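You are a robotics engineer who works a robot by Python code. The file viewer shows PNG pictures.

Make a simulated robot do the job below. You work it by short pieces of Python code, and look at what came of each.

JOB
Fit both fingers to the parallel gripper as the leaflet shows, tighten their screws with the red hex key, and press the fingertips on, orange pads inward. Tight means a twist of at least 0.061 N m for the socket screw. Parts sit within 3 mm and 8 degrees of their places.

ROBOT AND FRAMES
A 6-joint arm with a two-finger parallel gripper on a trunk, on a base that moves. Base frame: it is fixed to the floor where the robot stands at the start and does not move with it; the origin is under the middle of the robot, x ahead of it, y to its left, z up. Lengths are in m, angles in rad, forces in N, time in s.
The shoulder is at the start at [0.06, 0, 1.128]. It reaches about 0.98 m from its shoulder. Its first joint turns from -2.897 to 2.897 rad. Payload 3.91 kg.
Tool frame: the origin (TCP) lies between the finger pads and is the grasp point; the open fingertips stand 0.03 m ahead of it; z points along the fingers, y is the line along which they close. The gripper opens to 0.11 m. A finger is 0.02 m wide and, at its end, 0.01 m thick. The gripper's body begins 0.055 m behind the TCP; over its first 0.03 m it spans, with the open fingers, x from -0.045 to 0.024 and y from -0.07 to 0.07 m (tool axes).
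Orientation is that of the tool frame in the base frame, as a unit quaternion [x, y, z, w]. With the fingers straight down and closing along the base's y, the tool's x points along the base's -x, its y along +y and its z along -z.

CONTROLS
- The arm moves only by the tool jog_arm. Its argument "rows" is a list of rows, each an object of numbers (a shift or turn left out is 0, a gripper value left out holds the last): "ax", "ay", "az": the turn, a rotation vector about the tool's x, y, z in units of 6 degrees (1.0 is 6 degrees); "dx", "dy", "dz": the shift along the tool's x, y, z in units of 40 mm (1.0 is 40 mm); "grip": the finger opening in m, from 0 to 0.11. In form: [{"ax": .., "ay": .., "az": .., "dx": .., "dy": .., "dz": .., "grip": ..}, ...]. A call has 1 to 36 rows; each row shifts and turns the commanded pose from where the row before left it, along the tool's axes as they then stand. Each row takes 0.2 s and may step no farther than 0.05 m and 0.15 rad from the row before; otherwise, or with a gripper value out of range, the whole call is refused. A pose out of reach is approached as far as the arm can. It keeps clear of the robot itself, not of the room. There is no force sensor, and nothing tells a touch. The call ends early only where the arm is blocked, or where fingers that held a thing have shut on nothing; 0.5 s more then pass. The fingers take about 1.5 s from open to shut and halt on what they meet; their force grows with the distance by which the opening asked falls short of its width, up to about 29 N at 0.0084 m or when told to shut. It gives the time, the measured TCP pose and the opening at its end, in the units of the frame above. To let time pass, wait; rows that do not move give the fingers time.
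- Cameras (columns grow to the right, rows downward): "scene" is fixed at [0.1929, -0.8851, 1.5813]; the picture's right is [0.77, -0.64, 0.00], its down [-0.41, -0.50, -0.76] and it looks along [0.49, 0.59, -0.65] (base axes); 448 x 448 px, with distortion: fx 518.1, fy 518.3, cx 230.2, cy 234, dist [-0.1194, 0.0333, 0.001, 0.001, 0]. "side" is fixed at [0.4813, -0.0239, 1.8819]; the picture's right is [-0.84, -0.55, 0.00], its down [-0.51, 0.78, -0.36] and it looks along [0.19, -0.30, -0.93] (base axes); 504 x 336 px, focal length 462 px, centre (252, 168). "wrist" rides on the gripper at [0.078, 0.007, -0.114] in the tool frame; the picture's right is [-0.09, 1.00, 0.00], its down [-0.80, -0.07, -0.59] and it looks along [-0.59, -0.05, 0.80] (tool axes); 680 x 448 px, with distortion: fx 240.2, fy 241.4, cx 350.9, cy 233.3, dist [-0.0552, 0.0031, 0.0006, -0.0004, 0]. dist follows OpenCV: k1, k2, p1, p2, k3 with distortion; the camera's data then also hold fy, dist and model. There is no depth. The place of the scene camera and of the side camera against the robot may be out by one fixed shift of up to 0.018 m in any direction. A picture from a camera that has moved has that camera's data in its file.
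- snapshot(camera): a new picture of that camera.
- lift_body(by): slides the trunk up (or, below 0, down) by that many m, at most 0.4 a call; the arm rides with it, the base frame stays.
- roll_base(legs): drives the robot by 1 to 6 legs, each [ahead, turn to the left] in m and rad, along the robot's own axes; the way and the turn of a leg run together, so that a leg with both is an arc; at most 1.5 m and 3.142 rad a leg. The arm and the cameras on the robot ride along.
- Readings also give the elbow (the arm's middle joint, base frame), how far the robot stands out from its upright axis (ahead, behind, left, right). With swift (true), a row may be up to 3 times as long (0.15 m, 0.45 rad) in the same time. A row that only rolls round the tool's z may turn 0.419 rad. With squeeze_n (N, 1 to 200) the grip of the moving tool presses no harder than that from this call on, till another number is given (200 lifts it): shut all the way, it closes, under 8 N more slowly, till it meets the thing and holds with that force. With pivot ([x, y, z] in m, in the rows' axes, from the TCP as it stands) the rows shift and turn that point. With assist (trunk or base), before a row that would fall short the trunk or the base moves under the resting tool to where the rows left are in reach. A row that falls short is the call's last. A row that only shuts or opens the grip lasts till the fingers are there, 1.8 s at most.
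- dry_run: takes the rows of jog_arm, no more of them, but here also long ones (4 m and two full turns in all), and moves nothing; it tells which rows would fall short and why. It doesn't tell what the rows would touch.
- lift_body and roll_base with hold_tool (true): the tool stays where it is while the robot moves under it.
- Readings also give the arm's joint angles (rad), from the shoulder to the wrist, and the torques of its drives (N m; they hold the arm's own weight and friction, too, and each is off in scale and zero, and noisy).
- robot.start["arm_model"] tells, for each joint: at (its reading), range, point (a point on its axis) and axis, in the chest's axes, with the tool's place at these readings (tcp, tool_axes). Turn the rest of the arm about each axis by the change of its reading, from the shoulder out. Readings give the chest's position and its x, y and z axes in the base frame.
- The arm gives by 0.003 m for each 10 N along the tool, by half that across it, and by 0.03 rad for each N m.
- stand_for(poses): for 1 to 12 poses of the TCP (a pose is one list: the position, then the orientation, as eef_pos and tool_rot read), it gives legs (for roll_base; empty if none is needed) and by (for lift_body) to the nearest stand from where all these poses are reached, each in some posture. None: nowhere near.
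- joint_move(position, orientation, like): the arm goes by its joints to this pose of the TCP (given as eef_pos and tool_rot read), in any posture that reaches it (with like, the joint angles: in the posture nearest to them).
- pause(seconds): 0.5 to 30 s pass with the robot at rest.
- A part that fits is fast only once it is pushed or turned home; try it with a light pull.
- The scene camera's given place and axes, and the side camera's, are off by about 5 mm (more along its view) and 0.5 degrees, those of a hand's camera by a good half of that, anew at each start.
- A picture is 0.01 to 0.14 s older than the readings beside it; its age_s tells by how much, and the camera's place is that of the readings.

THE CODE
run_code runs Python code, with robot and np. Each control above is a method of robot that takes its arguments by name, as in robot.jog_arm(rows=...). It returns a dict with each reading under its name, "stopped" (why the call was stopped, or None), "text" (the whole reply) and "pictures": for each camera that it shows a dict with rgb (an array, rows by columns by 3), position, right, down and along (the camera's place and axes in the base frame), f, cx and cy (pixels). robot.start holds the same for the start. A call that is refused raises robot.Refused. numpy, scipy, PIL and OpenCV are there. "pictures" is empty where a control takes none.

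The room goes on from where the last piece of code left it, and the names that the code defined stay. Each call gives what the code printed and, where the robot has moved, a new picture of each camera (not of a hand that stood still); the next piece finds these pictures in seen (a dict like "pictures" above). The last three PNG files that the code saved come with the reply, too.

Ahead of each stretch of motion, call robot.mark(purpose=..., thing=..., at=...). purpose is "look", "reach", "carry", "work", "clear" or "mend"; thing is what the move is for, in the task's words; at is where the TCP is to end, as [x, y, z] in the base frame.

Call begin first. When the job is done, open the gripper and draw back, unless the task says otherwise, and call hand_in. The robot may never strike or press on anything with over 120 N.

Request:
begin()

```text
The code runs in /workdir/runs/start0.
time: 0.0
eef_pos: [0.1787, -0.3904, 1.1741]
tool_rot: [0.0, 1.0, -0.001, 0.0]
opening: 0.1102
joint angles: [1.276, 0.068, 0.0, 2.002, 0.0, 1.07, -1.276]
joint torques: [0.32, -11.26, -0.27, -7.83, 0.01, -0.08, -0.06]
elbow: [0.0771, -0.0611, 1.524]
trunk travel left (down, up): [-0.553, 0.057]
robot x, y, heading: [0.0019, -0.0009, 0.0]
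stands out: [0.26, 0.26, 0.263, 0.46]
chest position: [0.0006, 0.0001, 1.1277]
chest axes: [[1.0, 0.0001, 0.0], [-0.0001, 1.0, 0.0], [0.0, 0.0, 1.0]]
at 0 s; pictures: scene, wrist, side
```

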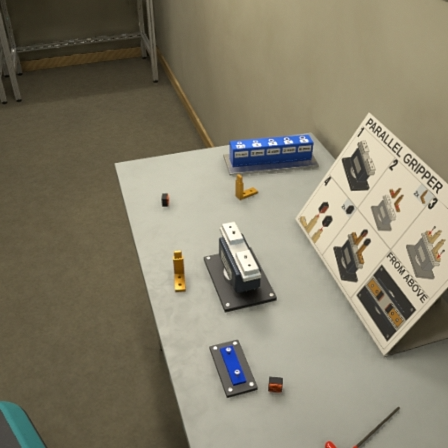

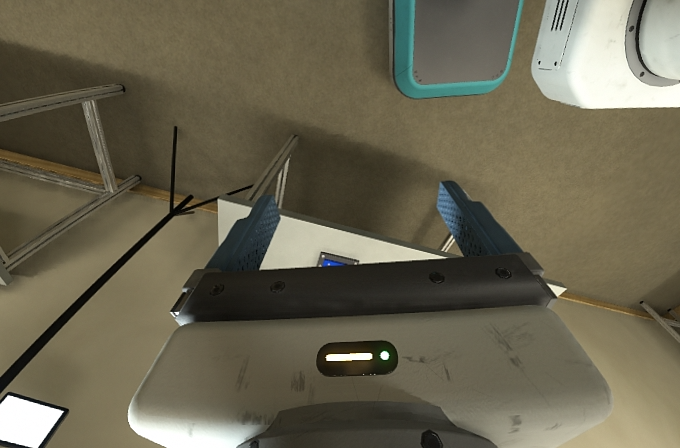

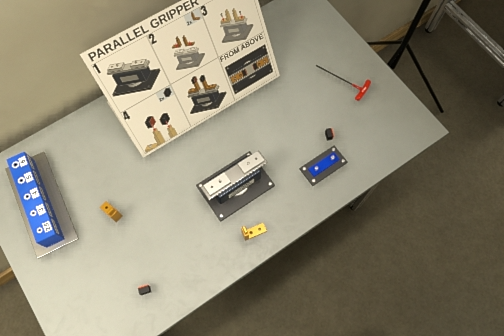

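```python
from PIL import Image
import cv2, json
S=robot.start
print({k:(v if k not in('pictures','text') else None) for k,v in S.items()})
for k,p in S['pictures'].items():
    print(k,{a:b for a,b in p.items() if a!='rgb'})
def up(p,box,s,name):
    rgb=p['rgb'] if isinstance(p,dict) else p
    im=Image.fromarray(np.asarray(rgb).astype(np.uint8)).crop(box)
    im=im.resize((int(im.width*s),int(im.height*s)),Image.BICUBIC); im.save(name)
up(S['pictures']['side'],(70,0,290,165),6,'a.png')
up(S['pictures']['scene'],(285,100,448,365),5,'b.png')
up(S['pictures']['side'],(180,50,390,260),6,'c.png')
```

```text
{'stopped': None, 'text': None, 'time': 0.0, 'eef_pos': [0.1787, -0.3904, 1.1741], 'tool_rot': [0.0, 1.0, -0.001, 0.0], 'opening': 0.1102, 'joint angles': [1.276, 0.068, 0.0, 2.002, 0.0, 1.07, -1.276], 'joint torques': [0.32, -11.26, -0.27, -7.83, 0.01, -0.08, -0.06], 'elbow': [0.0771, -0.0611, 1.524], 'trunk travel left (down, up)': [-0.553, 0.057], 'robot x, y, heading': [0.0019, -0.0009, 0.0], 'stands out': [0.26, 0.26, 0.263, 0.46], 'chest position': [0.0006, 0.0001, 1.1277], 'chest axes': [[1.0, 0.0001, 0.0], [-0.0001, 1.0, 0.0], [0.0, 0.0, 1.0]], 'pictures': None, 'arm_model': {'at': [1.27496, 0.06894, 0.0, 2.00224, -0.00017, 1.07058, -1.27496], 'range': [[-2.86234, 2.86234], [-1.46608, 2.05949], [0.0, 0.0], [0.03491, 2.56563], [-2.86234, 2.86234], [-2.00713, 2.00713], [-3.00197, 3.00197]], 'point': [[0.06, 0.0, -0.1598], [0.06, 0.0, 0.0002], [0.0624, -0.0079, 0.1199], [0.079, -0.0624, 0.3966], [0.1146, -0.1791, 0.373], [0.1789, -0.3903, 0.2523], [0.1789, -0.3903, 0.1823]], 'axis': [[0.0, 0.0, -1.0], [0.9566, 0.2915, 0.0], [0.0, 0.0, 0.0], [0.9566, 0.2915, 0.0], [0.2557, -0.8394, -0.4797], [0.9566, 0.2915, -0.0001], [-0.0001, 0.0, -1.0]], 'slides': [False, False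, False, False, False, False, False], 'tcp': [0.1789, -0.3903, 0.0473], 'tool_axes': [[-1.0, 0.0, 0.0001], [0.0, 1.0, 0.0], [-0.0001, 0.0, -1.0]]}}
scene {'position': array([ 0.1929, -0.8851,  1.5813]), 'right': array([ 0.769 , -0.6393,  0.    ]), 'down': array([-0.4124, -0.4961, -0.7641]), 'along': array([ 0.4885,  0.5876, -0.6451]), 'f': 518.1, 'cx': 230.2, 'cy': 234.0, 'fy': 518.3, 'dist': array([-0.1194,  0.0333,  0.001 ,  0.001 ,  0.    ]), 'model': 'radial', 'age_s': 0.113}
wrist {'position': array([ 0.101 , -0.3844,  1.2886]), 'right': array([8.660e-02, 9.962e-01, 5.000e-04]), 'down': array([ 0.8017, -0.07  ,  0.5936]), 'along': array([ 0.5914, -0.0509, -0.8048]), 'f': 240.2, 'cx': 350.9, 'cy': 233.3, 'fy': 241.4, 'dist': array([-0.0552,  0.0031,  0.0006, -0.0004,  0.    ]), 'model': 'radial', 'age_s': 0.092}
side {'position': array([ 0.4813, -0.0239,  1.8819]), 'right': array([-0.8379, -0.5459,  0.    ]), 'down': array([-0.5099,  0.7827, -0.3569]), 'along': array([ 0.1949, -0.2991, -0.9341]), 'f': 461.6, 'cx': 252.0, 'cy': 168.0, 'age_s': 0.111}
at 0 s; pictures: a.png, b.png, c.png
```

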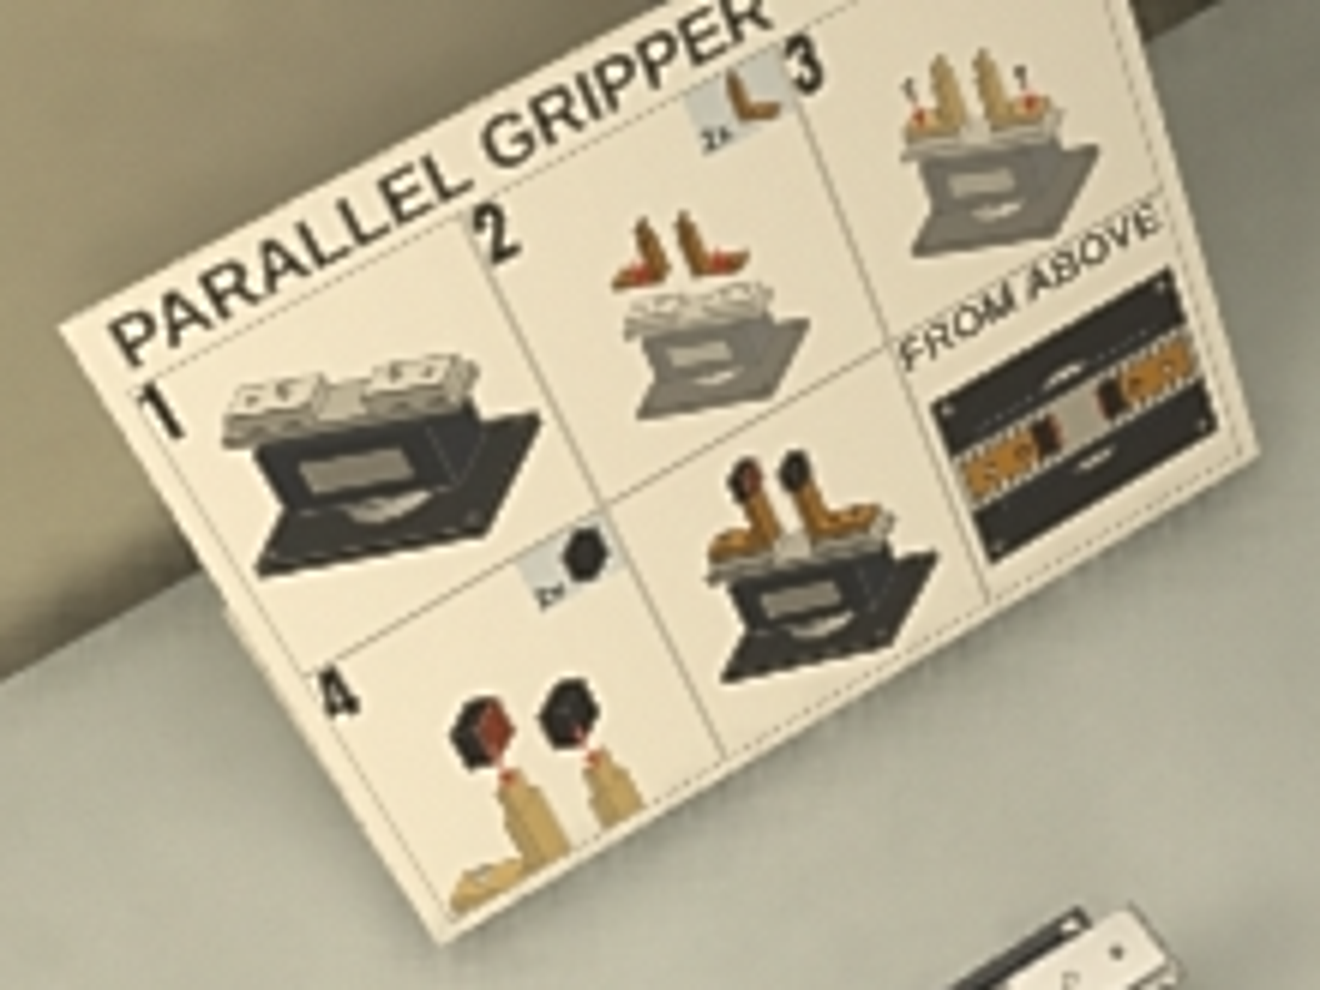

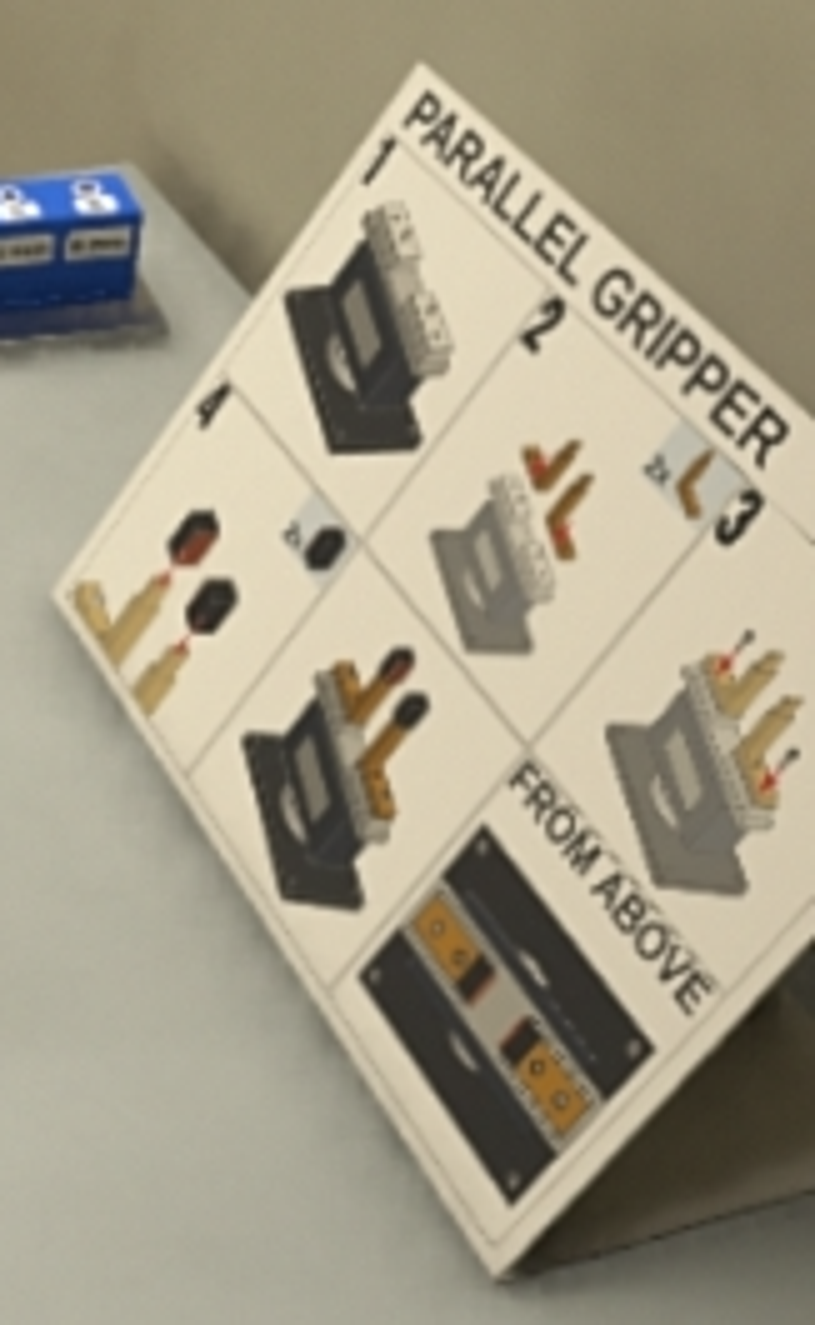

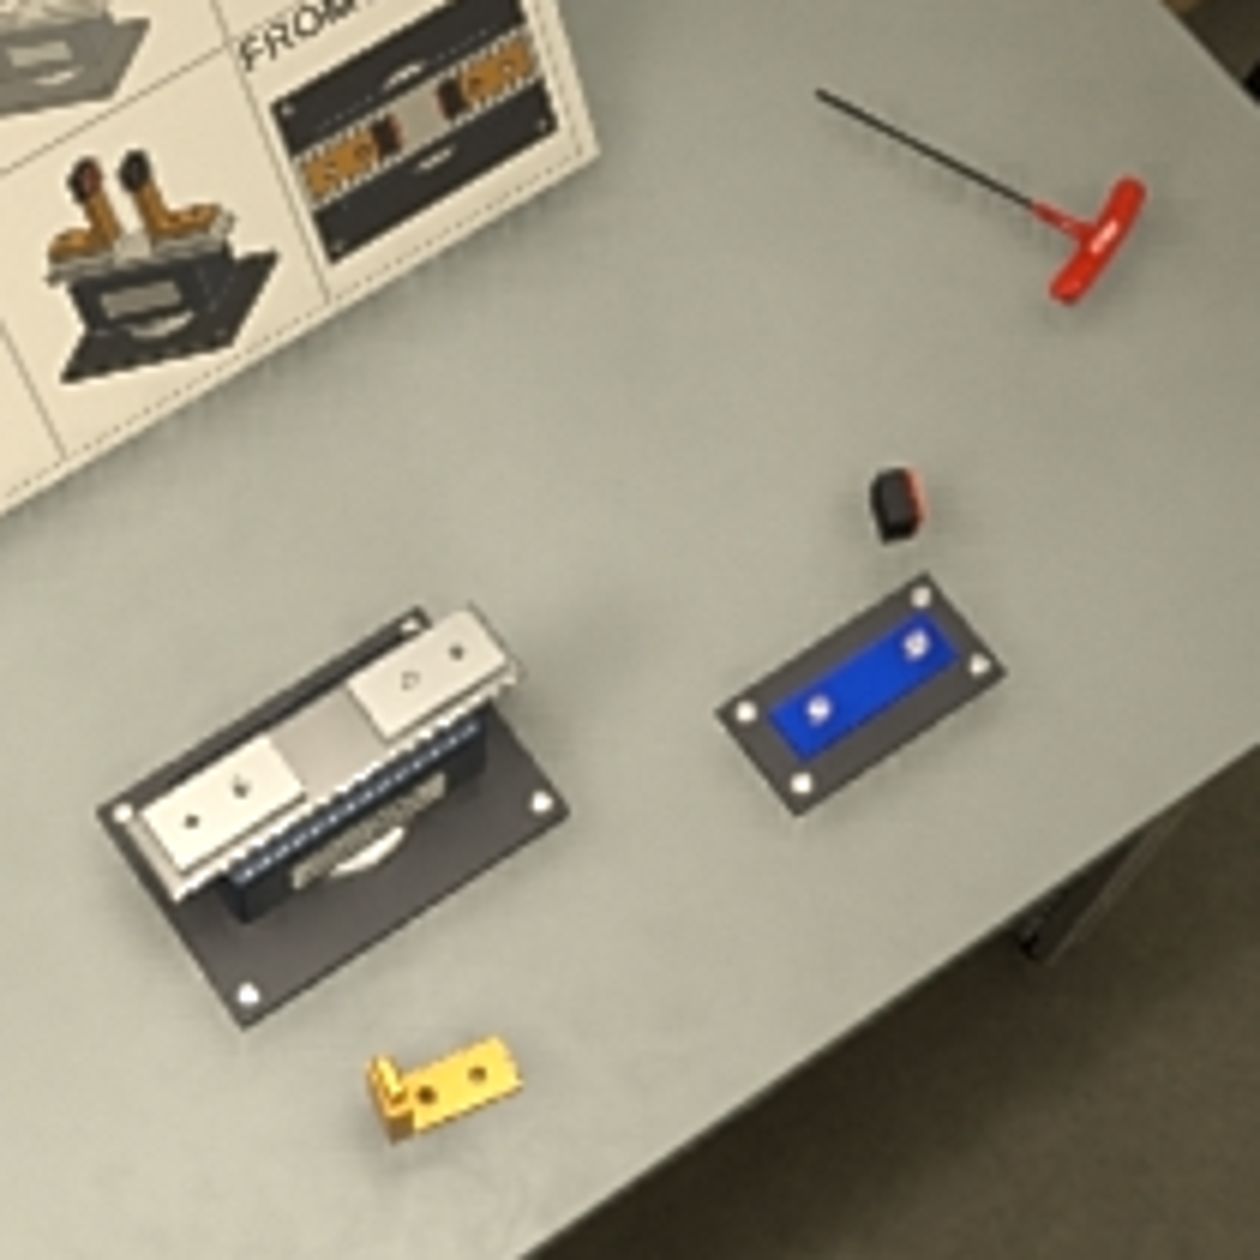

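```python
def avg(cam,n=8):
    ims=[];p=None
    for i in range(n):
        r=robot.snapshot(camera=cam); p=r['pictures'][cam]; ims.append(p['rgb'].astype(float))
    q=dict(p); q['rgb']=np.mean(ims,0); q['sd']=np.std(ims,0).mean()
    return q
sc0=avg('scene'); sd0=avg('side')
print(sc0['sd'],sd0['sd'])
up(sd0,(0,140,170,310),7,'a.png')
up(sc0,(145,120,325,230),7,'b.png')
up(sc0,(160,210,300,410),6,'c.png')
```

```text
0.7051136239522204 0.731876380171775
at 0 s; pictures: a.png, b.png, c.png
```

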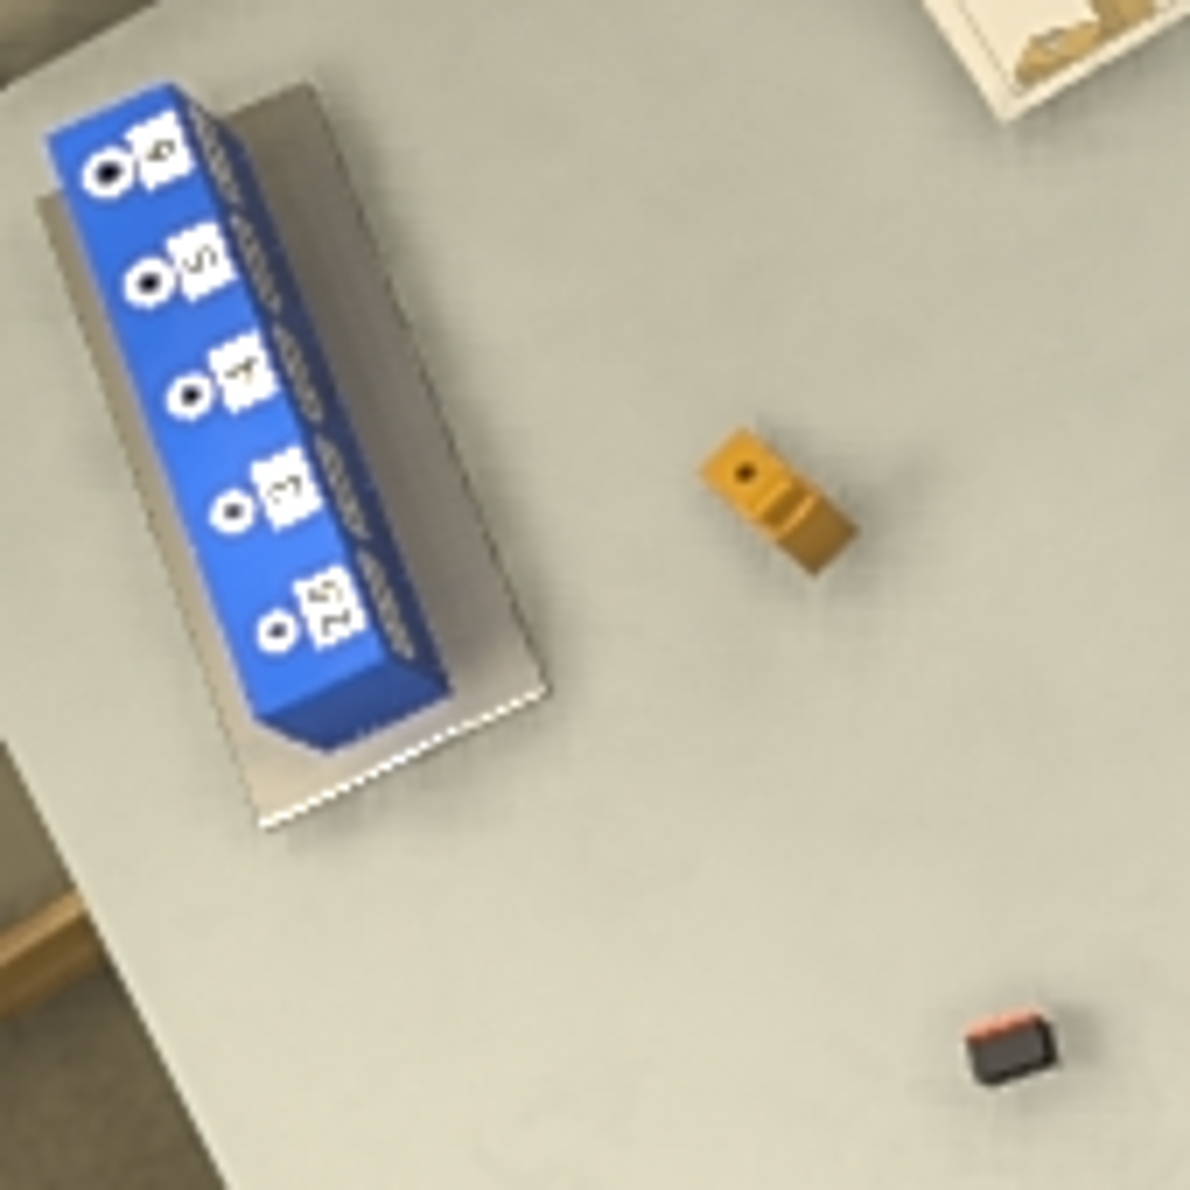

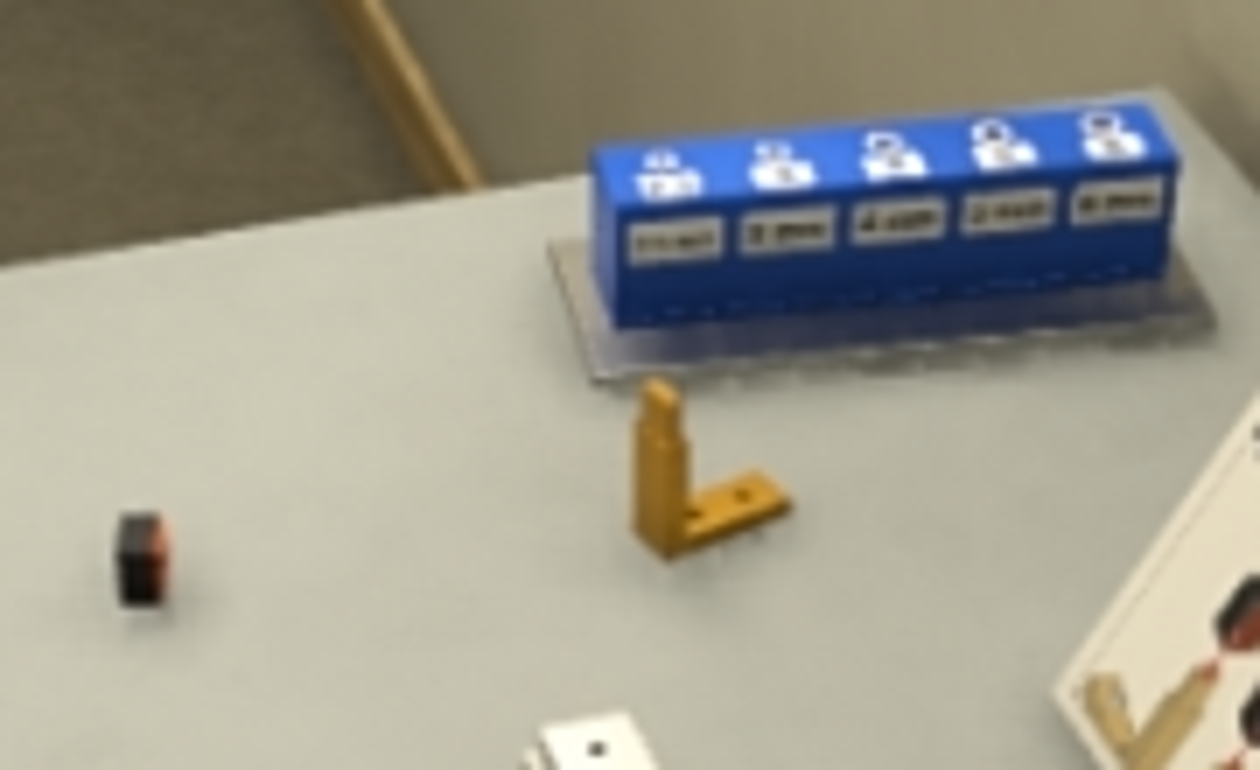

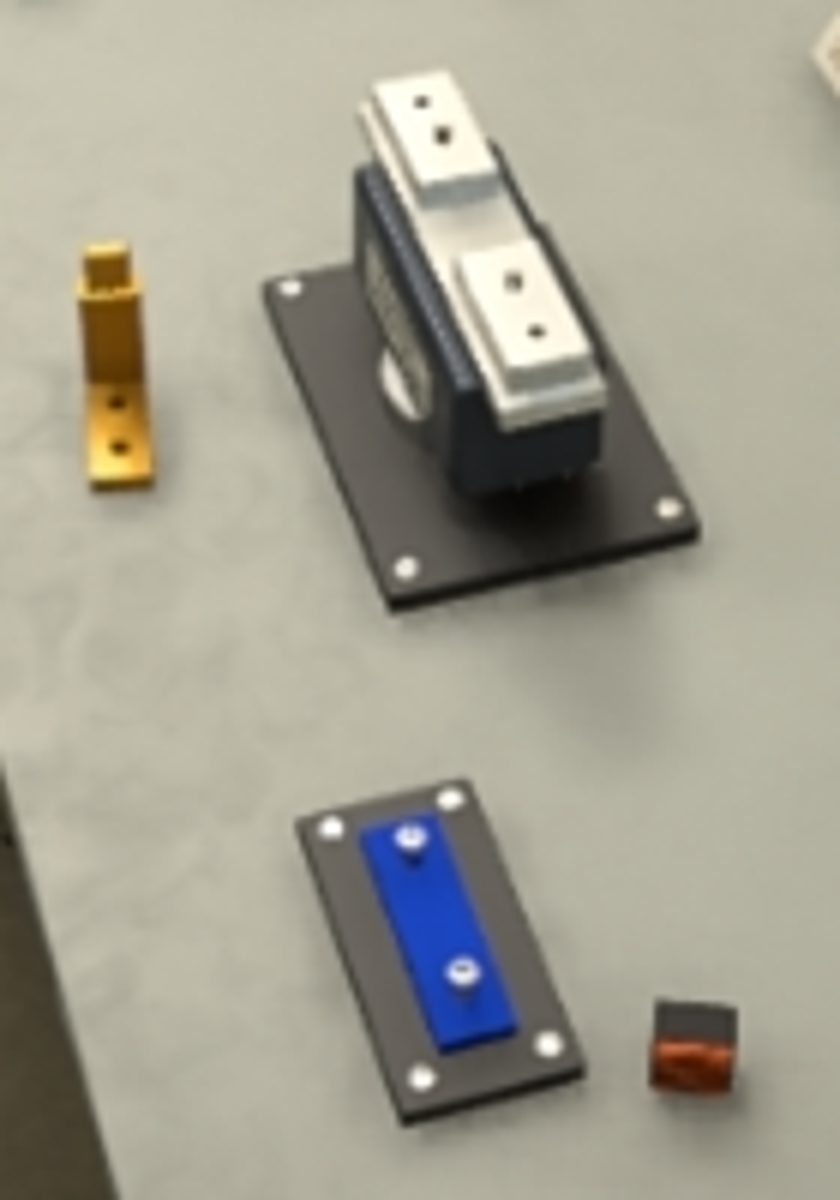

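```python
from scipy.spatial.transform import Rotation as Rot
from scipy.optimize import least_squares
np.set_printoptions(precision=4,suppress=True,linewidth=160)
def camR(p):
    M=np.array([p['right'],p['down'],p['along']]).T
    u,s,vt=np.linalg.svd(M); return u@vt
def Kd(p):
    return np.array([[p['f'],0,p['cx']],[0,p.get('fy',p['f']),p['cy']],[0,0,1.]]), np.array(p.get('dist',np.zeros(5)),float)
def ray(p,uv):
    K,d=Kd(p)
    x=cv2.undistortPointsIter(np.array(uv,float).reshape(-1,1,2),K,d,None,None,(3,100,1e-10)).reshape(-1,2)[0]
    v=camR(p)@np.array([x[0],x[1],1]); return np.array(p['position'],float),v/np.linalg.norm(v)
def proj(p,X):
    K,d=Kd(p); X=np.atleast_2d(np.array(X,float))
    Y=(X-p['position'])@camR(p)
    return cv2.projectPoints(Y,np.zeros(3),np.zeros(3),K,d)[0].reshape(-1,2)
def tri(obs):
    A=np.zeros((3,3));b=np.zeros(3);rs=[]
    for p,uv in obs:
        o,v=ray(p,uv);P=np.eye(3)-np.outer(v,v);A+=P;b+=P@o;rs.append((o,P))
    X=np.linalg.solve(A,b)
    return X,[np.linalg.norm(P@(X-o)) for o,P in rs]
def onz(p,uv,z):
    o,v=ray(p,uv); return o+v*(z-o[2])/v[2]
sC=lambda x,y:(160+x/6,210+y/6)
sB=lambda x,y:(145+x/7,120+y/7)
dC=lambda x,y:(180+x/6,50+y/6)
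dA=lambda x,y:(0+x/7,140+y/7)
P={'holeL':(sC(422,102),dC(192,821)),'holeR':(sC(537,331),dC(457,652)),
'pinL':(sC(443,130),dC(240,786)),'pinR':(sC(514,277),dC(409,681)),
'plate1':(sC(290,288),dC(248,994)),'plate2':(sC(405,568),dC(541,802)),'plate3':(sC(668,509),dC(410,625)),
'sp1':(sC(331,828),dC(801,783)),'sp2':(sC(451,799),dC(746,711)),'sp3':(sC(548,1044),dC(921,597)),'sp4':(sC(422,1078),dC(979,664)),
'screw1':(sC(411,837),dC(819,709)),'screw2':(sC(463,970),dC(917,644)),
'f1hole':(sC(120,447),dC(477,1074)),'f1pin':(sC(117,403),dC(426,1095)),'f1top':(sC(107,248),dC(387,1075)),
'tipR':(sC(696,1020),dC(897,503)),
'f2hole':(sB(742,495),dA(745,471)),'f2top':(sB(658,387),dA(778,497)),
'tipL':(sB(140,532),dA(1005,1050)),
'h2.5':(sB(661,160),dA(277,630)),'h3':(sB(772,151),dA(233,511)),'h4':(sB(883,142),dA(190,395)),'h5':(sB(993,132),dA(149,282)),'h6':(sB(1102,123),dA(108,172))}
W={}
for k,(a,b) in P.items():
    X,e=tri([(sc0,a),(sd0,b)]);W[k]=X;print(k,X,np.round(e[0]*2000,1))
```

```text
holeL [ 0.7303 -0.2484  0.9003] 13.0
holeR [ 0.6849 -0.3596  0.9001] 12.2
pinL [ 0.7224 -0.2686  0.9048] 12.3
pinR [ 0.6931 -0.3386  0.9036] 11.8
plate1 [ 0.6918 -0.2207  0.8158] 14.2
plate2 [ 0.6376 -0.352   0.8156] 14.2
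plate3 [ 0.7243 -0.3875  0.8148] 16.1
sp1 [ 0.5536 -0.418   0.8129] 13.7
sp2 [ 0.5888 -0.4328  0.8129] 13.2
sp3 [ 0.5538 -0.5175  0.8114] 13.0
sp4 [ 0.5183 -0.5038  0.8126] 13.5
screw1 [ 0.563  -0.4444  0.8271] 12.9
screw2 [ 0.5438 -0.4909  0.8277] 12.5
f1hole [ 0.599  -0.2441  0.8123] 13.8
f1pin [ 0.6109 -0.226   0.8124] 14.3
f1top [ 0.62   -0.2132  0.8712] 13.6
tipR [ 0.584  -0.5443  0.824 ] 9.7
f2hole [ 0.9343 -0.0875  0.813 ] 15.4
f2top [ 0.8949 -0.0833  0.8742] 12.6
tipL [0.7385 0.0152 0.8285] 12.3
h2.5 [1.0002 0.0375 0.8728] 13.8
h3 [1.0388 0.0162 0.8724] 14.1
h4 [ 1.0777 -0.0052  0.8718] 14.1
h5 [ 1.1162 -0.0268  0.8719] 13.7
h6 [ 1.1552 -0.0483  0.8714] 13.5
at 0 s; pictures: none, as the robot has not moved
```

```python
th=np.radians(-22.2); U=np.array([np.cos(th),np.sin(th),0]); V=np.array([-np.sin(th),np.cos(th),0]); Z=np.array([0,0,1.])
uvz=lambda X:np.array([X@U,X@V,X[2]])
zt=0.805
for n,p,uv in [('FR',sd0,(448,131)),('front',sd0,(125,335)),('right',sd0,(327,0)),('left',sd0,(0,247)),('left2',sd0,(46,335)),('back',sd0,(0,153)),('FL',sc0,(115,163)),('front',sc0,(184,447)),('BL',sc0,(311,133)),
  ('keytip',sd0,dC(818,93)),('keyT',sd0,dC(1100,241)),('keye1',sd0,dC(1135,181)),('keye2',sd0,dC(1061,301)),('neck',sd0,dC(1035,208)),('keytip',sc0,(399,408)),('leafL',sd0,(143.5,157)),('leafR',sd0,(280,76)),('leafL',sc0,(295,219)),('leafR',sc0,(385,356))]:
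    X=onz(p,uv,zt);print(n,X,uvz(X))
print(uvz(tri([(sd0,(79.5,54)),(sc0,(369,112))])[0]))
for k in W: print(k,uvz(W[k]))
up(S['pictures']['wrist'],(0,0,680,448),2,'a.png')
up(sd0,(305,55,385,115),14,'b.png')
```

```text
FR [ 0.3385 -0.7298  0.805 ] [ 0.5892 -0.5478  0.805 ]
front [0.7253 0.1121 0.805 ] [0.6292 0.3778 0.805 ]
right [ 0.8084 -0.9246  0.805 ] [ 1.0979 -0.5506  0.805 ]
left [1.0927 0.1199 0.805 ] [0.9664 0.5239 0.805 ]
left2 [0.8705 0.2067 0.805 ] [0.7279 0.5203 0.805 ]
back [ 1.2621 -0.0548  0.805 ] [1.1892 0.4261 0.805 ]
FL [0.7296 0.2656 0.805 ] [0.5751 0.5216 0.805 ]
front [ 0.3903 -0.533   0.805 ] [ 0.5627 -0.346   0.805 ]
BL [1.2754 0.0317 0.805 ] [1.1689 0.5112 0.805 ]
keytip [ 0.7223 -0.7154  0.805 ] [ 0.9391 -0.3895  0.805 ]
keyT [ 0.5783 -0.7173  0.805 ] [ 0.8065 -0.4456  0.805 ]
keye1 [ 0.5798 -0.7531  0.805 ] [ 0.8214 -0.4782  0.805 ]
keye2 [ 0.5784 -0.6811  0.805 ] [ 0.7929 -0.4121  0.805 ]
neck [ 0.6107 -0.7164  0.805 ] [ 0.8361 -0.4325  0.805 ]
keytip [ 0.7088 -0.7109  0.805 ] [ 0.9248 -0.3904  0.805 ]
leafL [ 0.9513 -0.2443  0.805 ] [0.9731 0.1333 0.805 ]
leafR [ 0.7879 -0.6331  0.805 ] [ 0.9687 -0.2885  0.805 ]
leafL [ 0.9366 -0.2347  0.805 ] [0.9559 0.1366 0.805 ]
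leafR [ 0.7774 -0.6272  0.805 ] [ 0.9568 -0.287   0.805 ]
[1.1133 0.1344 1.0715]
holeL [0.77   0.046  0.9003]
holeR [ 0.77   -0.0742  0.9001]
pinL [0.7703 0.0243 0.9048]
pinR [ 0.7697 -0.0516  0.9036]
plate1 [0.724  0.057  0.8158]
plate2 [ 0.7234 -0.085   0.8156]
plate3 [ 0.817  -0.0852  0.8148]
sp1 [ 0.6705 -0.1779  0.8129]
sp2 [ 0.7087 -0.1782  0.8129]
sp3 [ 0.7083 -0.2699  0.8114]
sp4 [ 0.6702 -0.2706  0.8126]
screw1 [ 0.6892 -0.1988  0.8271]
screw2 [ 0.6889 -0.2491  0.8277]
f1hole [0.6468 0.0003 0.8123]
f1pin [0.651  0.0216 0.8124]
f1top [0.6546 0.0368 0.8712]
tipR [ 0.7464 -0.2832  0.824 ]
f2hole [0.8981 0.272  0.813 ]
f2top [0.86   0.261  0.8742]
tipL [0.6781 0.2931 0.8285]
h2.5 [0.9119 0.4127 0.8728]
h3 [0.9557 0.4075 0.8724]
h4 [0.9998 0.4024 0.8718]
h5 [1.0436 0.3969 0.8719]
h6 [1.0878 0.3918 0.8714]
at 0 s; pictures: a.png, b.png
```

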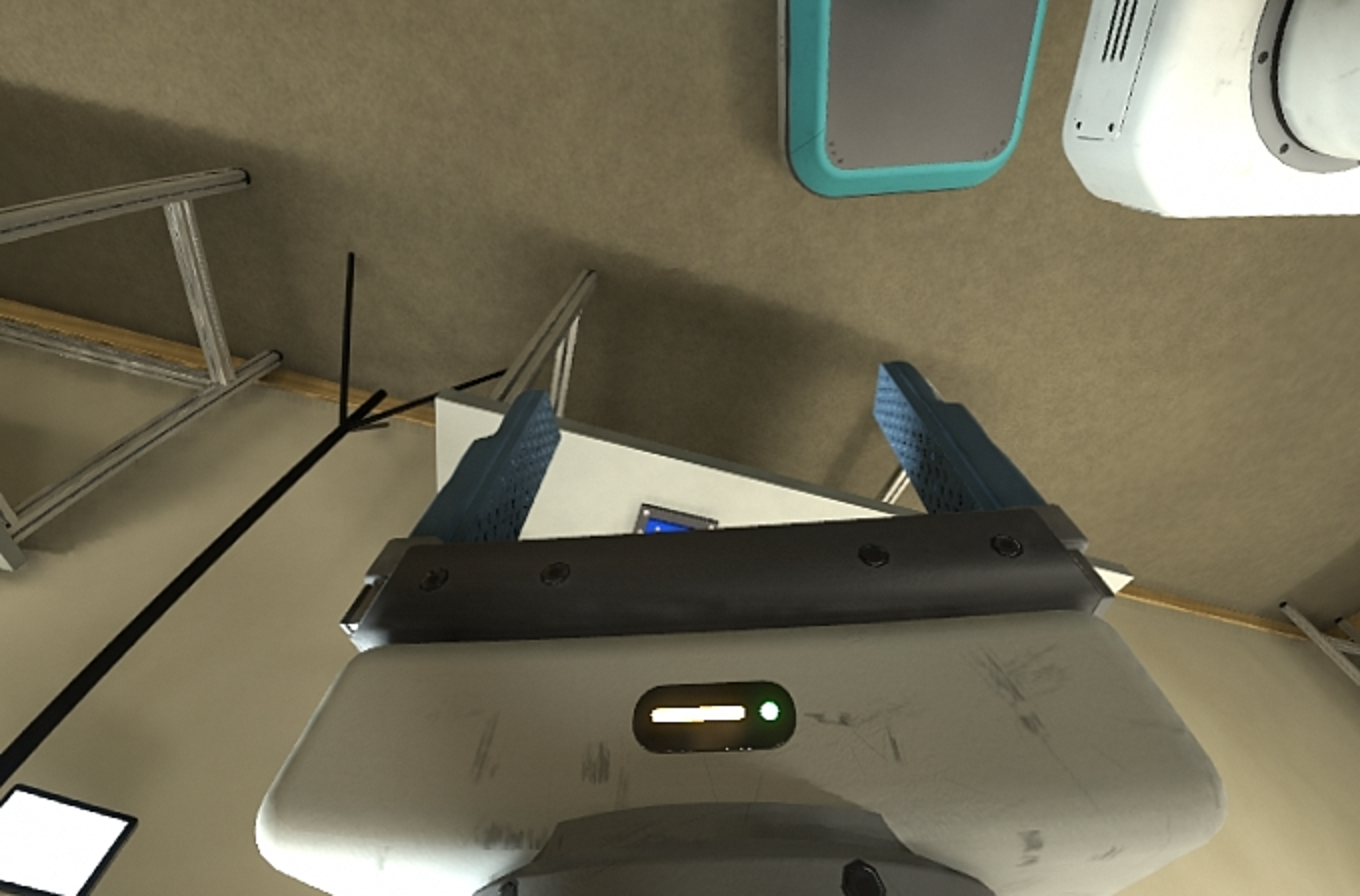

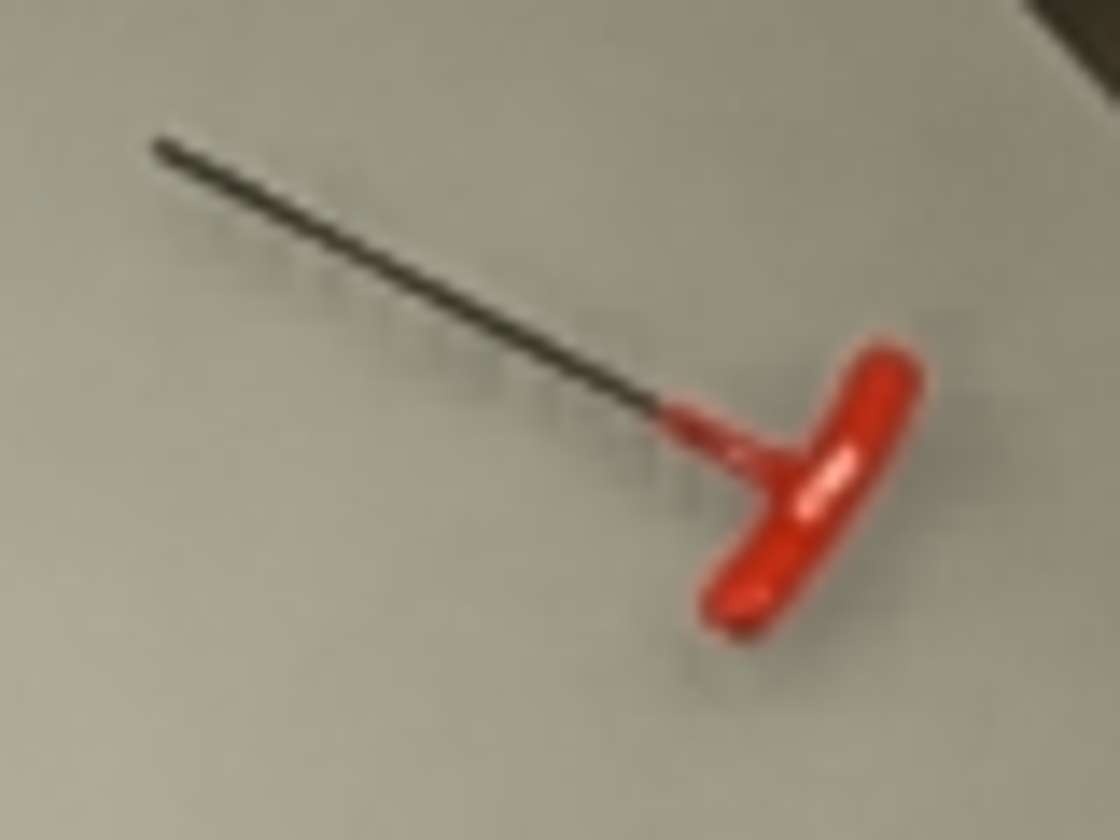

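```python
AM=S['arm_model']; q0=np.array(AM['at']); RNG=np.array(AM['range'])
def fk_chest(q):
    R=np.eye(3);t=np.zeros(3)
    for i in range(7):
        a=np.array(AM['axis'][i])
        if np.linalg.norm(a)<.5: continue
        a=a/np.linalg.norm(a);p=np.array(AM['point'][i])
        Ri=Rot.from_rotvec(a*(q[i]-q0[i])).as_matrix()
        t=t+R@(p-Ri@p);R=R@Ri
    return R@np.array(AM['tcp'])+t, R@np.array(AM['tool_axes']).T
def ik(p,R,chest,head,qi=None):
    C=Rot.from_euler('z',head).as_matrix(); pc=C.T@(p-chest);Rc=C.T@R
    idx=[0,1,3,4,5,6]
    def f(x):
        q=np.zeros(7);q[idx]=x;a,B=fk_chest(q)
        return np.r_[a-pc,0.2*Rot.from_matrix(B@Rc.T).as_rotvec()]
    if qi is None:
        az=np.arctan2(pc[1],pc[0]-.06); psi=np.arctan2(-Rc[1,0],-Rc[0,0])
        qi=np.array([-az,.4,0,1.7,0,1.0,(az-psi+np.pi)%(2*np.pi)-np.pi])
    r=least_squares(f,np.array(qi)[idx]);q=np.zeros(7);q[idx]=r.x
    return q,np.linalg.norm(r.fun)
def T(u,v,z): return U*u+V*v+Z*z
def Rd(psi,tilt=0):
    # psi: table-frame azimuth (deg) of tool -x ; tilt>0: fingers lean toward the camera side (+x)
    return Rot.from_euler('z',th+np.radians(psi)).as_matrix()@np.diag([-1.,1,-1])@Rot.from_euler('y',np.radians(tilt)).as_matrix()
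L,tu=0.312,-0.12
ch=np.array([L*np.sin(tu)/tu,L*(1-np.cos(tu))/tu,1.128])
for n,p,R in [('f1',T(.655,.037,.85),Rd(-12)),('f1b',T(.655,.037,.85),Rd(78)),('f1up',T(.655,.037,.93),Rd(78)),('jR',T(.77,-.036,.95),Rd(90)),('f2',T(.86,.261,.85),Rd(-74)),('f2b',T(.86,.261,.85),Rd(-164)),('scr',T(.689,-.249,.855),Rd(0)),
   ('key',T(.80,-.448,.835),Rd(202,45)),('keyup',T(.80,-.448,.95),Rd(202,45)),('rack',T(1.0,.402,1.02),Rd(20,-45)),('rack2',T(1.0,.402,.95),Rd(20,-45)),('racktop',T(1.0,.402,1.04),Rd(110)),('rack5',T(1.044,.397,1.04),Rd(110)),('tipL',T(.678,.293,.84),Rd(0))]:
    print(n,*ik(p,R,ch,tu))
```

```text
f1 [ 0.5237  0.6466  0.      2.4865  0.005   0.0086 -0.052 ] 1.2735310710868807e-12
f1b [ 0.5238  0.6466  0.      2.4865  0.005   0.0086 -1.6228] 1.1434640528965284e-12
f1up [ 0.5238  0.3853  0.      2.5104  0.0001  0.2461 -1.6179] 1.1739821431179991e-12
jR [ 0.6173  0.5116  0.      2.1154 -0.      0.5147 -1.9207] 3.792279971203277e-10
f2 [-0.011   0.8424  0.      1.8219  0.      0.4774  1.5699] 1.8149506305894766e-09
f2b [-0.011   0.8424  0.      1.8219  0.      0.4775  3.1407] 1.8127780516672175e-09
scr [ 1.0945  0.7911  0.      1.9313  0.      0.4194 -0.8271] 7.451995492147629e-09
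key [1.3703 1.291  0.     1.0227 0.972  1.0218 1.0363] 2.898621299552249e-08
keyup [1.3703 1.0847 0.     1.1139 0.9191 1.0892 1.1435] 1.707878606408531e-11
rack [-0.1659  0.6928  0.      1.7059 -2.1702  0.072   2.231 ] 6.534623089440851e-10
rack2 [-0.166   0.8167  0.      1.7066  0.3477 -0.1755 -0.2831] 1.828988023484426e-12
racktop [-0.1487  0.9426  0.      0.9681 -0.0001  1.231  -1.5038] 1.4371496743151943e-08
rack5 [-0.1187  1.1091  0.      0.6378 -0.0001  1.3948 -1.5337] 8.87276429949083e-10
tipL [-0.2312  0.7066  0.      2.316   0.0003  0.1191  0.4983] 6.878288513683396e-11
at 0 s; pictures: none, as the robot has not moved
```

```python
def pose(r): return np.array(r['eef_pos']),Rot.from_quat(r['tool_rot']).as_matrix()
robot.mark(purpose='reach',thing='first finger',at=[0.425,-0.427,1.094])
r=robot.roll_base(legs=[[0.295,-0.12]]); print(r['text'])
r=robot.lift_body(by=-0.08); print(r['text'])
last=r
```

```text
time: 2.6
eef_pos: [0.4283, -0.4232, 1.1749]
tool_rot: [0.061, 0.998, 0.001, 0.0]
opening: 0.1102
joint angles: [1.274, 0.07, 0.0, 2.002, 0.0, 1.07, -1.274]
joint torques: [0.45, -11.24, 0.1, -8.32, 0.0, -0.04, 0.0]
elbow: [0.3673, -0.0865, 1.526]
trunk travel left (down, up): [-0.553, 0.057]
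robot x, y, heading: [0.2972, -0.0124, -0.121]
stands out: [0.26, 0.26, 0.263, 0.46]
chest position: [0.2972, -0.0141, 1.1276]
chest axes: [[0.9928, -0.1198, -0.0006], [0.1198, 0.9928, 0.0], [0.0006, -0.0001, 1.0]]
time: 4.2
eef_pos: [0.428, -0.4222, 1.0965]
tool_rot: [0.061, 0.998, 0.001, 0.0]
opening: 0.1102
joint angles: [1.276, 0.068, 0.0, 2.002, 0.0, 1.07, -1.276]
joint torques: [0.56, -11.27, 0.47, -7.85, 0.07, -0.1, -0.04]
elbow: [0.3673, -0.0855, 1.4436]
trunk travel left (down, up): [-0.473, 0.137]
robot x, y, heading: [0.2972, -0.0124, -0.121]
stands out: [0.26, 0.26, 0.263, 0.46]
chest position: [0.2962, -0.0153, 1.0497]
chest axes: [[0.9928, -0.1198, 0.0], [0.1198, 0.9928, 0.0001], [0.0, -0.0001, 1.0]]
at 4 s; pictures: scene, wrist, side
```

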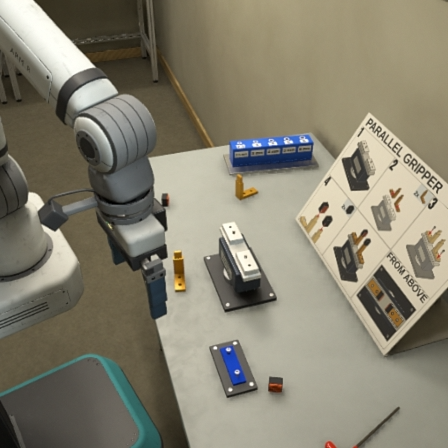

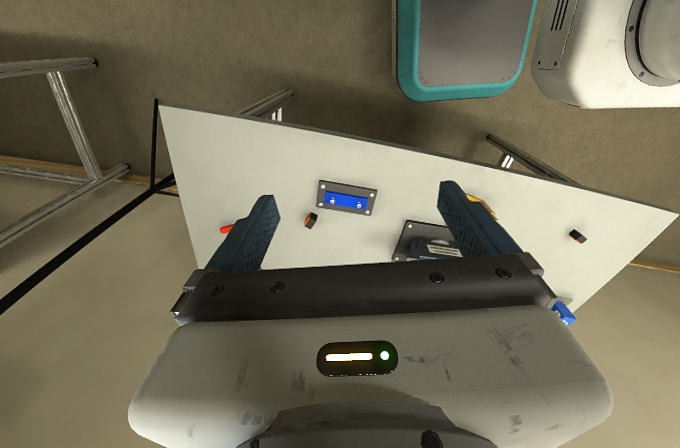

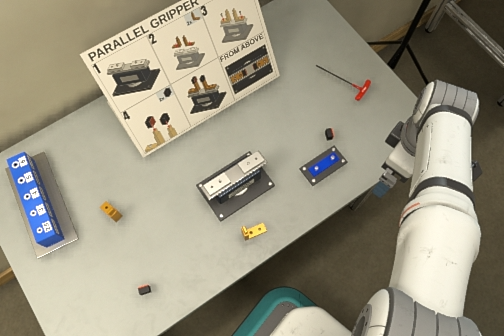

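```python
from scipy.spatial.transform import Slerp
VIEWS={}
def keep(name,r=None,cams=('wrist',),n=6):
    r=r or last
    d={'r':{k:v for k,v in r.items() if k not in('pictures','text')},'cmd':(CMD[0].copy(),CMD[1].copy())}
    for c in cams: d[c]=avg(c,n)
    VIEWS[name]=d; return d
def psi_of(R): return np.degrees(np.arctan2(-R[1,0],-R[0,0])-th)
p_,R_=pose(last); CMD=[np.array([0.4282,-0.4227,1.0955]),Rd(np.degrees(-0.1205-th))]
def rows_for(poses,grips=None,start=None):
    p,R=start or CMD; rows=[]
    for i,(p2,R2) in enumerate(poses):
        d=R.T@(p2-p)/0.04; a=Rot.from_matrix(R.T@R2).as_rotvec()/np.radians(6)
        row=dict(dx=float(d[0]),dy=float(d[1]),dz=float(d[2]),ax=float(a[0]),ay=float(a[1]),az=float(a[2]))
        if grips is not None and grips[i] is not None: row['grip']=float(grips[i])
        rows.append(row);p,R=p2,R2
    return rows
def path(wps,step=0.03,astep=0.12,start=None,smooth=0.12,ease=True):
    pts=[tuple(start or CMD)]+list(wps)
    seg=[max(np.linalg.norm(b[0]-a[0])/step,Rot.from_matrix(a[1].T@b[1]).magnitude()/astep,1e-4) for a,b in zip(pts,pts[1:])]
    s=np.r_[0,np.cumsum(seg)];tot=s[-1]
    sl=Slerp(s,Rot.from_matrix([w[1] for w in pts]));Pp=np.array([w[0] for w in pts])
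    n=int(np.ceil(tot-1e-6))
    w=np.ones(max(n,1))
    if ease and n>=2: w=np.r_[.4,.8,np.ones(max(n-2,0)),.7,.3] if n>=3 else np.array([.6,1,.5])
    ts=np.cumsum(w)/w.sum()*tot; out=[]
    for t in ts:
        h=min(smooth*tot,1.5,t,max(tot-t,0)); tt=np.clip(np.linspace(t-h,t+h,9),0,tot)
        out.append((np.array([np.interp(tt,s,Pp[:,k]).mean() for k in range(3)]),sl(tt).mean().as_matrix()))
    out[-1]=(np.array(pts[-1][0],float),pts[-1][1]); return out
LOG=[]
def report(r):
    p,R=pose(r)
    print('t',r['time'],'stopped',r['stopped'],'uvz',uvz(p),'psi %.1f'%psi_of(R),'err mm',np.round(uvz(p-CMD[0])*1000,1),'rot mrad',np.round(uvz(Rot.from_matrix(R@CMD[1].T).as_rotvec())*1000,1),'open',r['opening'])
    print('  q',r['joint angles'],'tau',r['joint torques'],'chest',r['chest position'])
def run(poses,grip=None,grips=None,quiet=False,**kw):
    global last
    if grip is not None: grips=[grip]*len(poses)
    for i in range(0,len(poses),36):
        rows=rows_for(poses[i:i+36],None if grips is None else grips[i:i+36])
        r=robot.jog_arm(rows=rows,**kw); last=r
        CMD[0],CMD[1]=poses[i:i+36][-1]
        LOG.append((CMD[0].copy(),CMD[1].copy(),{k:v for k,v in r.items() if k!='pictures'}))
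        if r['stopped']: print(r['text']); break
    if not quiet: report(r)
    return r
def go(wps,grip=None,step=0.03,astep=0.12,**kw): return run(path(wps,step,astep),grip=grip,**kw)
def setgrip(g,**kw):
    global last
    last=robot.jog_arm(rows=[{'grip':g}],**kw); LOG.append((CMD[0].copy(),CMD[1].copy(),{k:v for k,v in last.items() if k!='pictures'})); report(last); return last
keep('v0',cams=('wrist','scene','side'))
robot.mark(purpose='reach',thing='first finger',at=list(T(.655,.037,.86)))
r=go([(T(.645,-.09,1.0),Rd(46))],grip=0.09); print(r['text'])
v=keep('v1',cams=('wrist','scene','side'))
up(v['wrist'],(140,60,600,290),3,'a.png')
```

```text
t 6.3 stopped None uvz [ 0.6458 -0.0892  0.9989] psi 45.7 err mm [ 0.8  0.8 -1.1] rot mrad [-1.7  6.1 -4.5] open 0.0901
  q [0.855, 0.115, 0.0, 2.248, -0.003, 0.78, -1.384] tau [-0.07, -11.26, -0.03, -7.59, 0.13, -0.02, -0.08] chest [0.2964, -0.0153, 1.0497]
time: 6.3
eef_pos: [0.5642, -0.3266, 0.9989]
tool_rot: [-0.204, 0.979, 0.001, -0.003]
opening: 0.0901
joint angles: [0.855, 0.115, 0.0, 2.248, -0.003, 0.78, -1.384]
joint torques: [-0.07, -11.26, -0.03, -7.59, 0.13, -0.02, -0.08]
elbow: [0.403, -0.0917, 1.4435]
joints allow a turn about the tool's z of: [4.363, -1.571]
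trunk travel left (down, up): [-0.473, 0.137]
robot x, y, heading: [0.2972, -0.0124, -0.121]
stands out: [0.362, 0.26, 0.263, 0.34]
chest position: [0.2964, -0.0153, 1.0497]
chest axes: [[0.9928, -0.1198, -0.0001], [0.1198, 0.9928, 0.0001], [0.0001, -0.0001, 1.0]]
at 6 s; pictures: scene, wrist, side, a.png
```

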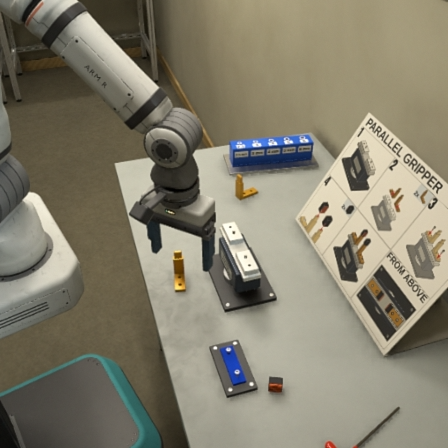

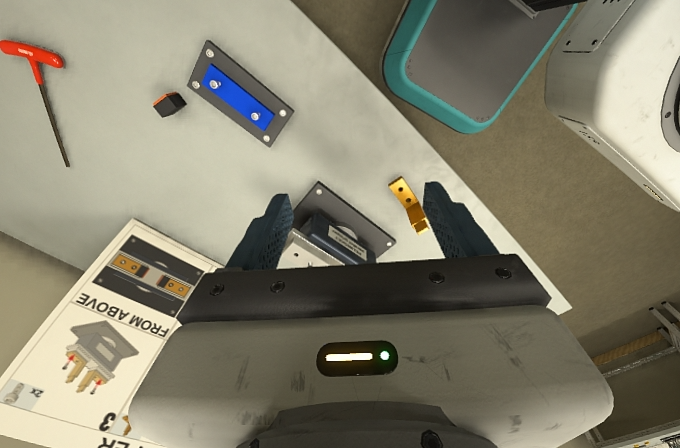

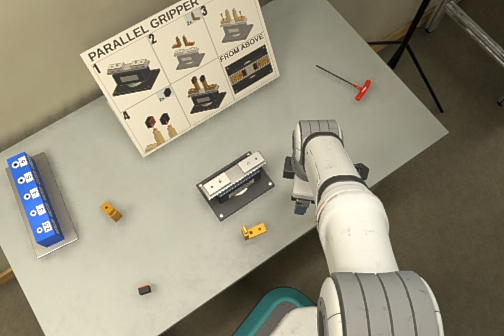

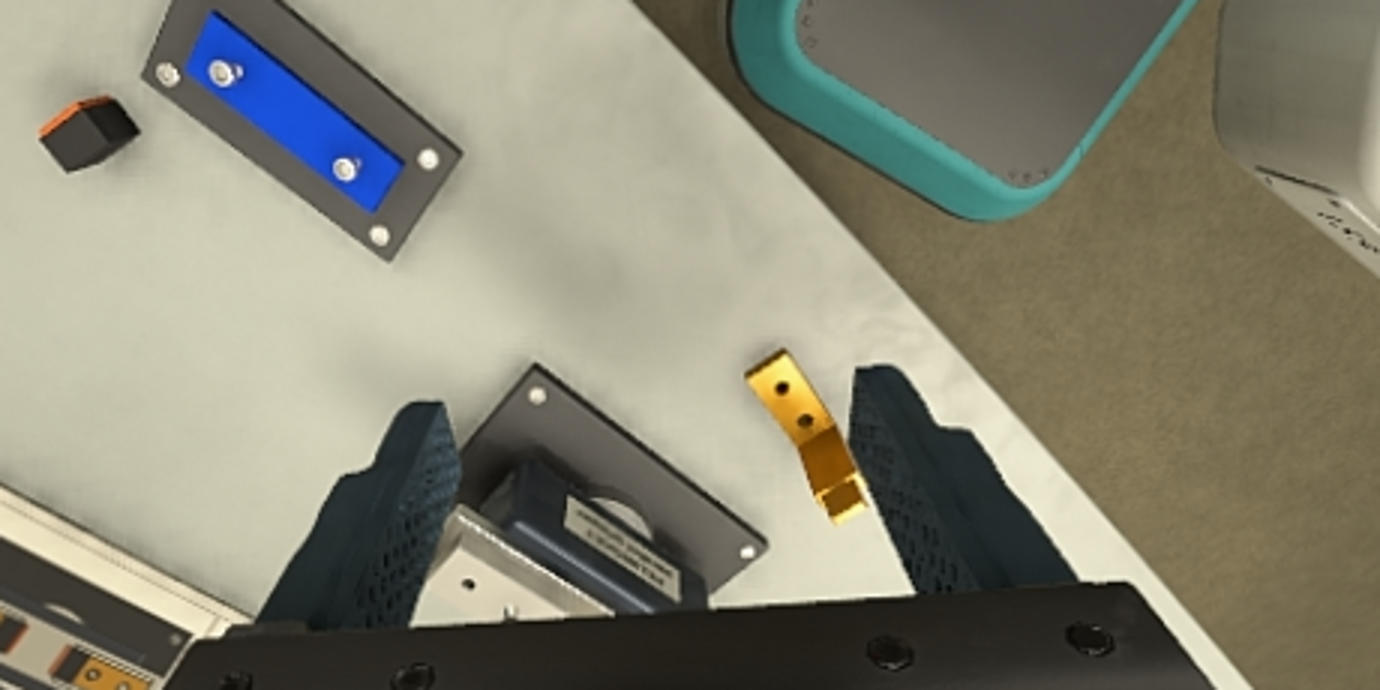

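```python
w=VIEWS['v1']['wrist']
up(w,(0,30,100,175),8,'a.png')
up(w,(0,215,225,435),5,'b.png')
up(w,(145,30,305,155),8,'c.png')
f=lambda x,y:(140+x/3,60+y/3)
for n,uv,z in [('f1hole',f(782,388),.812),('f1pin',f(806,421),.812),('plate2',f(537,396),.8156),('plate1',f(748,552),.8156),('holeR',f(468,584),.9),('sp1',f(428,159),.813)]:
    print(n,uvz(onz(w,uv,z)),uvz(W[n]),uvz(tri([(w,uv),(sc0,P[n][0])])[0]))
```

```text
f1hole [0.654  0.0062 0.812 ] [0.6468 0.0003 0.8123] [0.6479 0.0073 0.8064]
f1pin [0.658  0.0275 0.812 ] [0.651  0.0216 0.8124] [0.6517 0.0277 0.8079]
plate2 [ 0.729  -0.077   0.8156] [ 0.7234 -0.085   0.8156] [ 0.7236 -0.0787  0.8119]
plate1 [0.7292 0.0616 0.8156] [0.724  0.057  0.8158] [0.7184 0.0494 0.8268]
holeR [ 0.7721 -0.0677  0.9   ] [ 0.77   -0.0742  0.9001] [ 0.7673 -0.0707  0.8997]
sp1 [ 0.6768 -0.1681  0.813 ] [ 0.6705 -0.1779  0.8129] [ 0.6725 -0.1696  0.8032]
at 6 s; pictures: a.png, b.png, c.png
```

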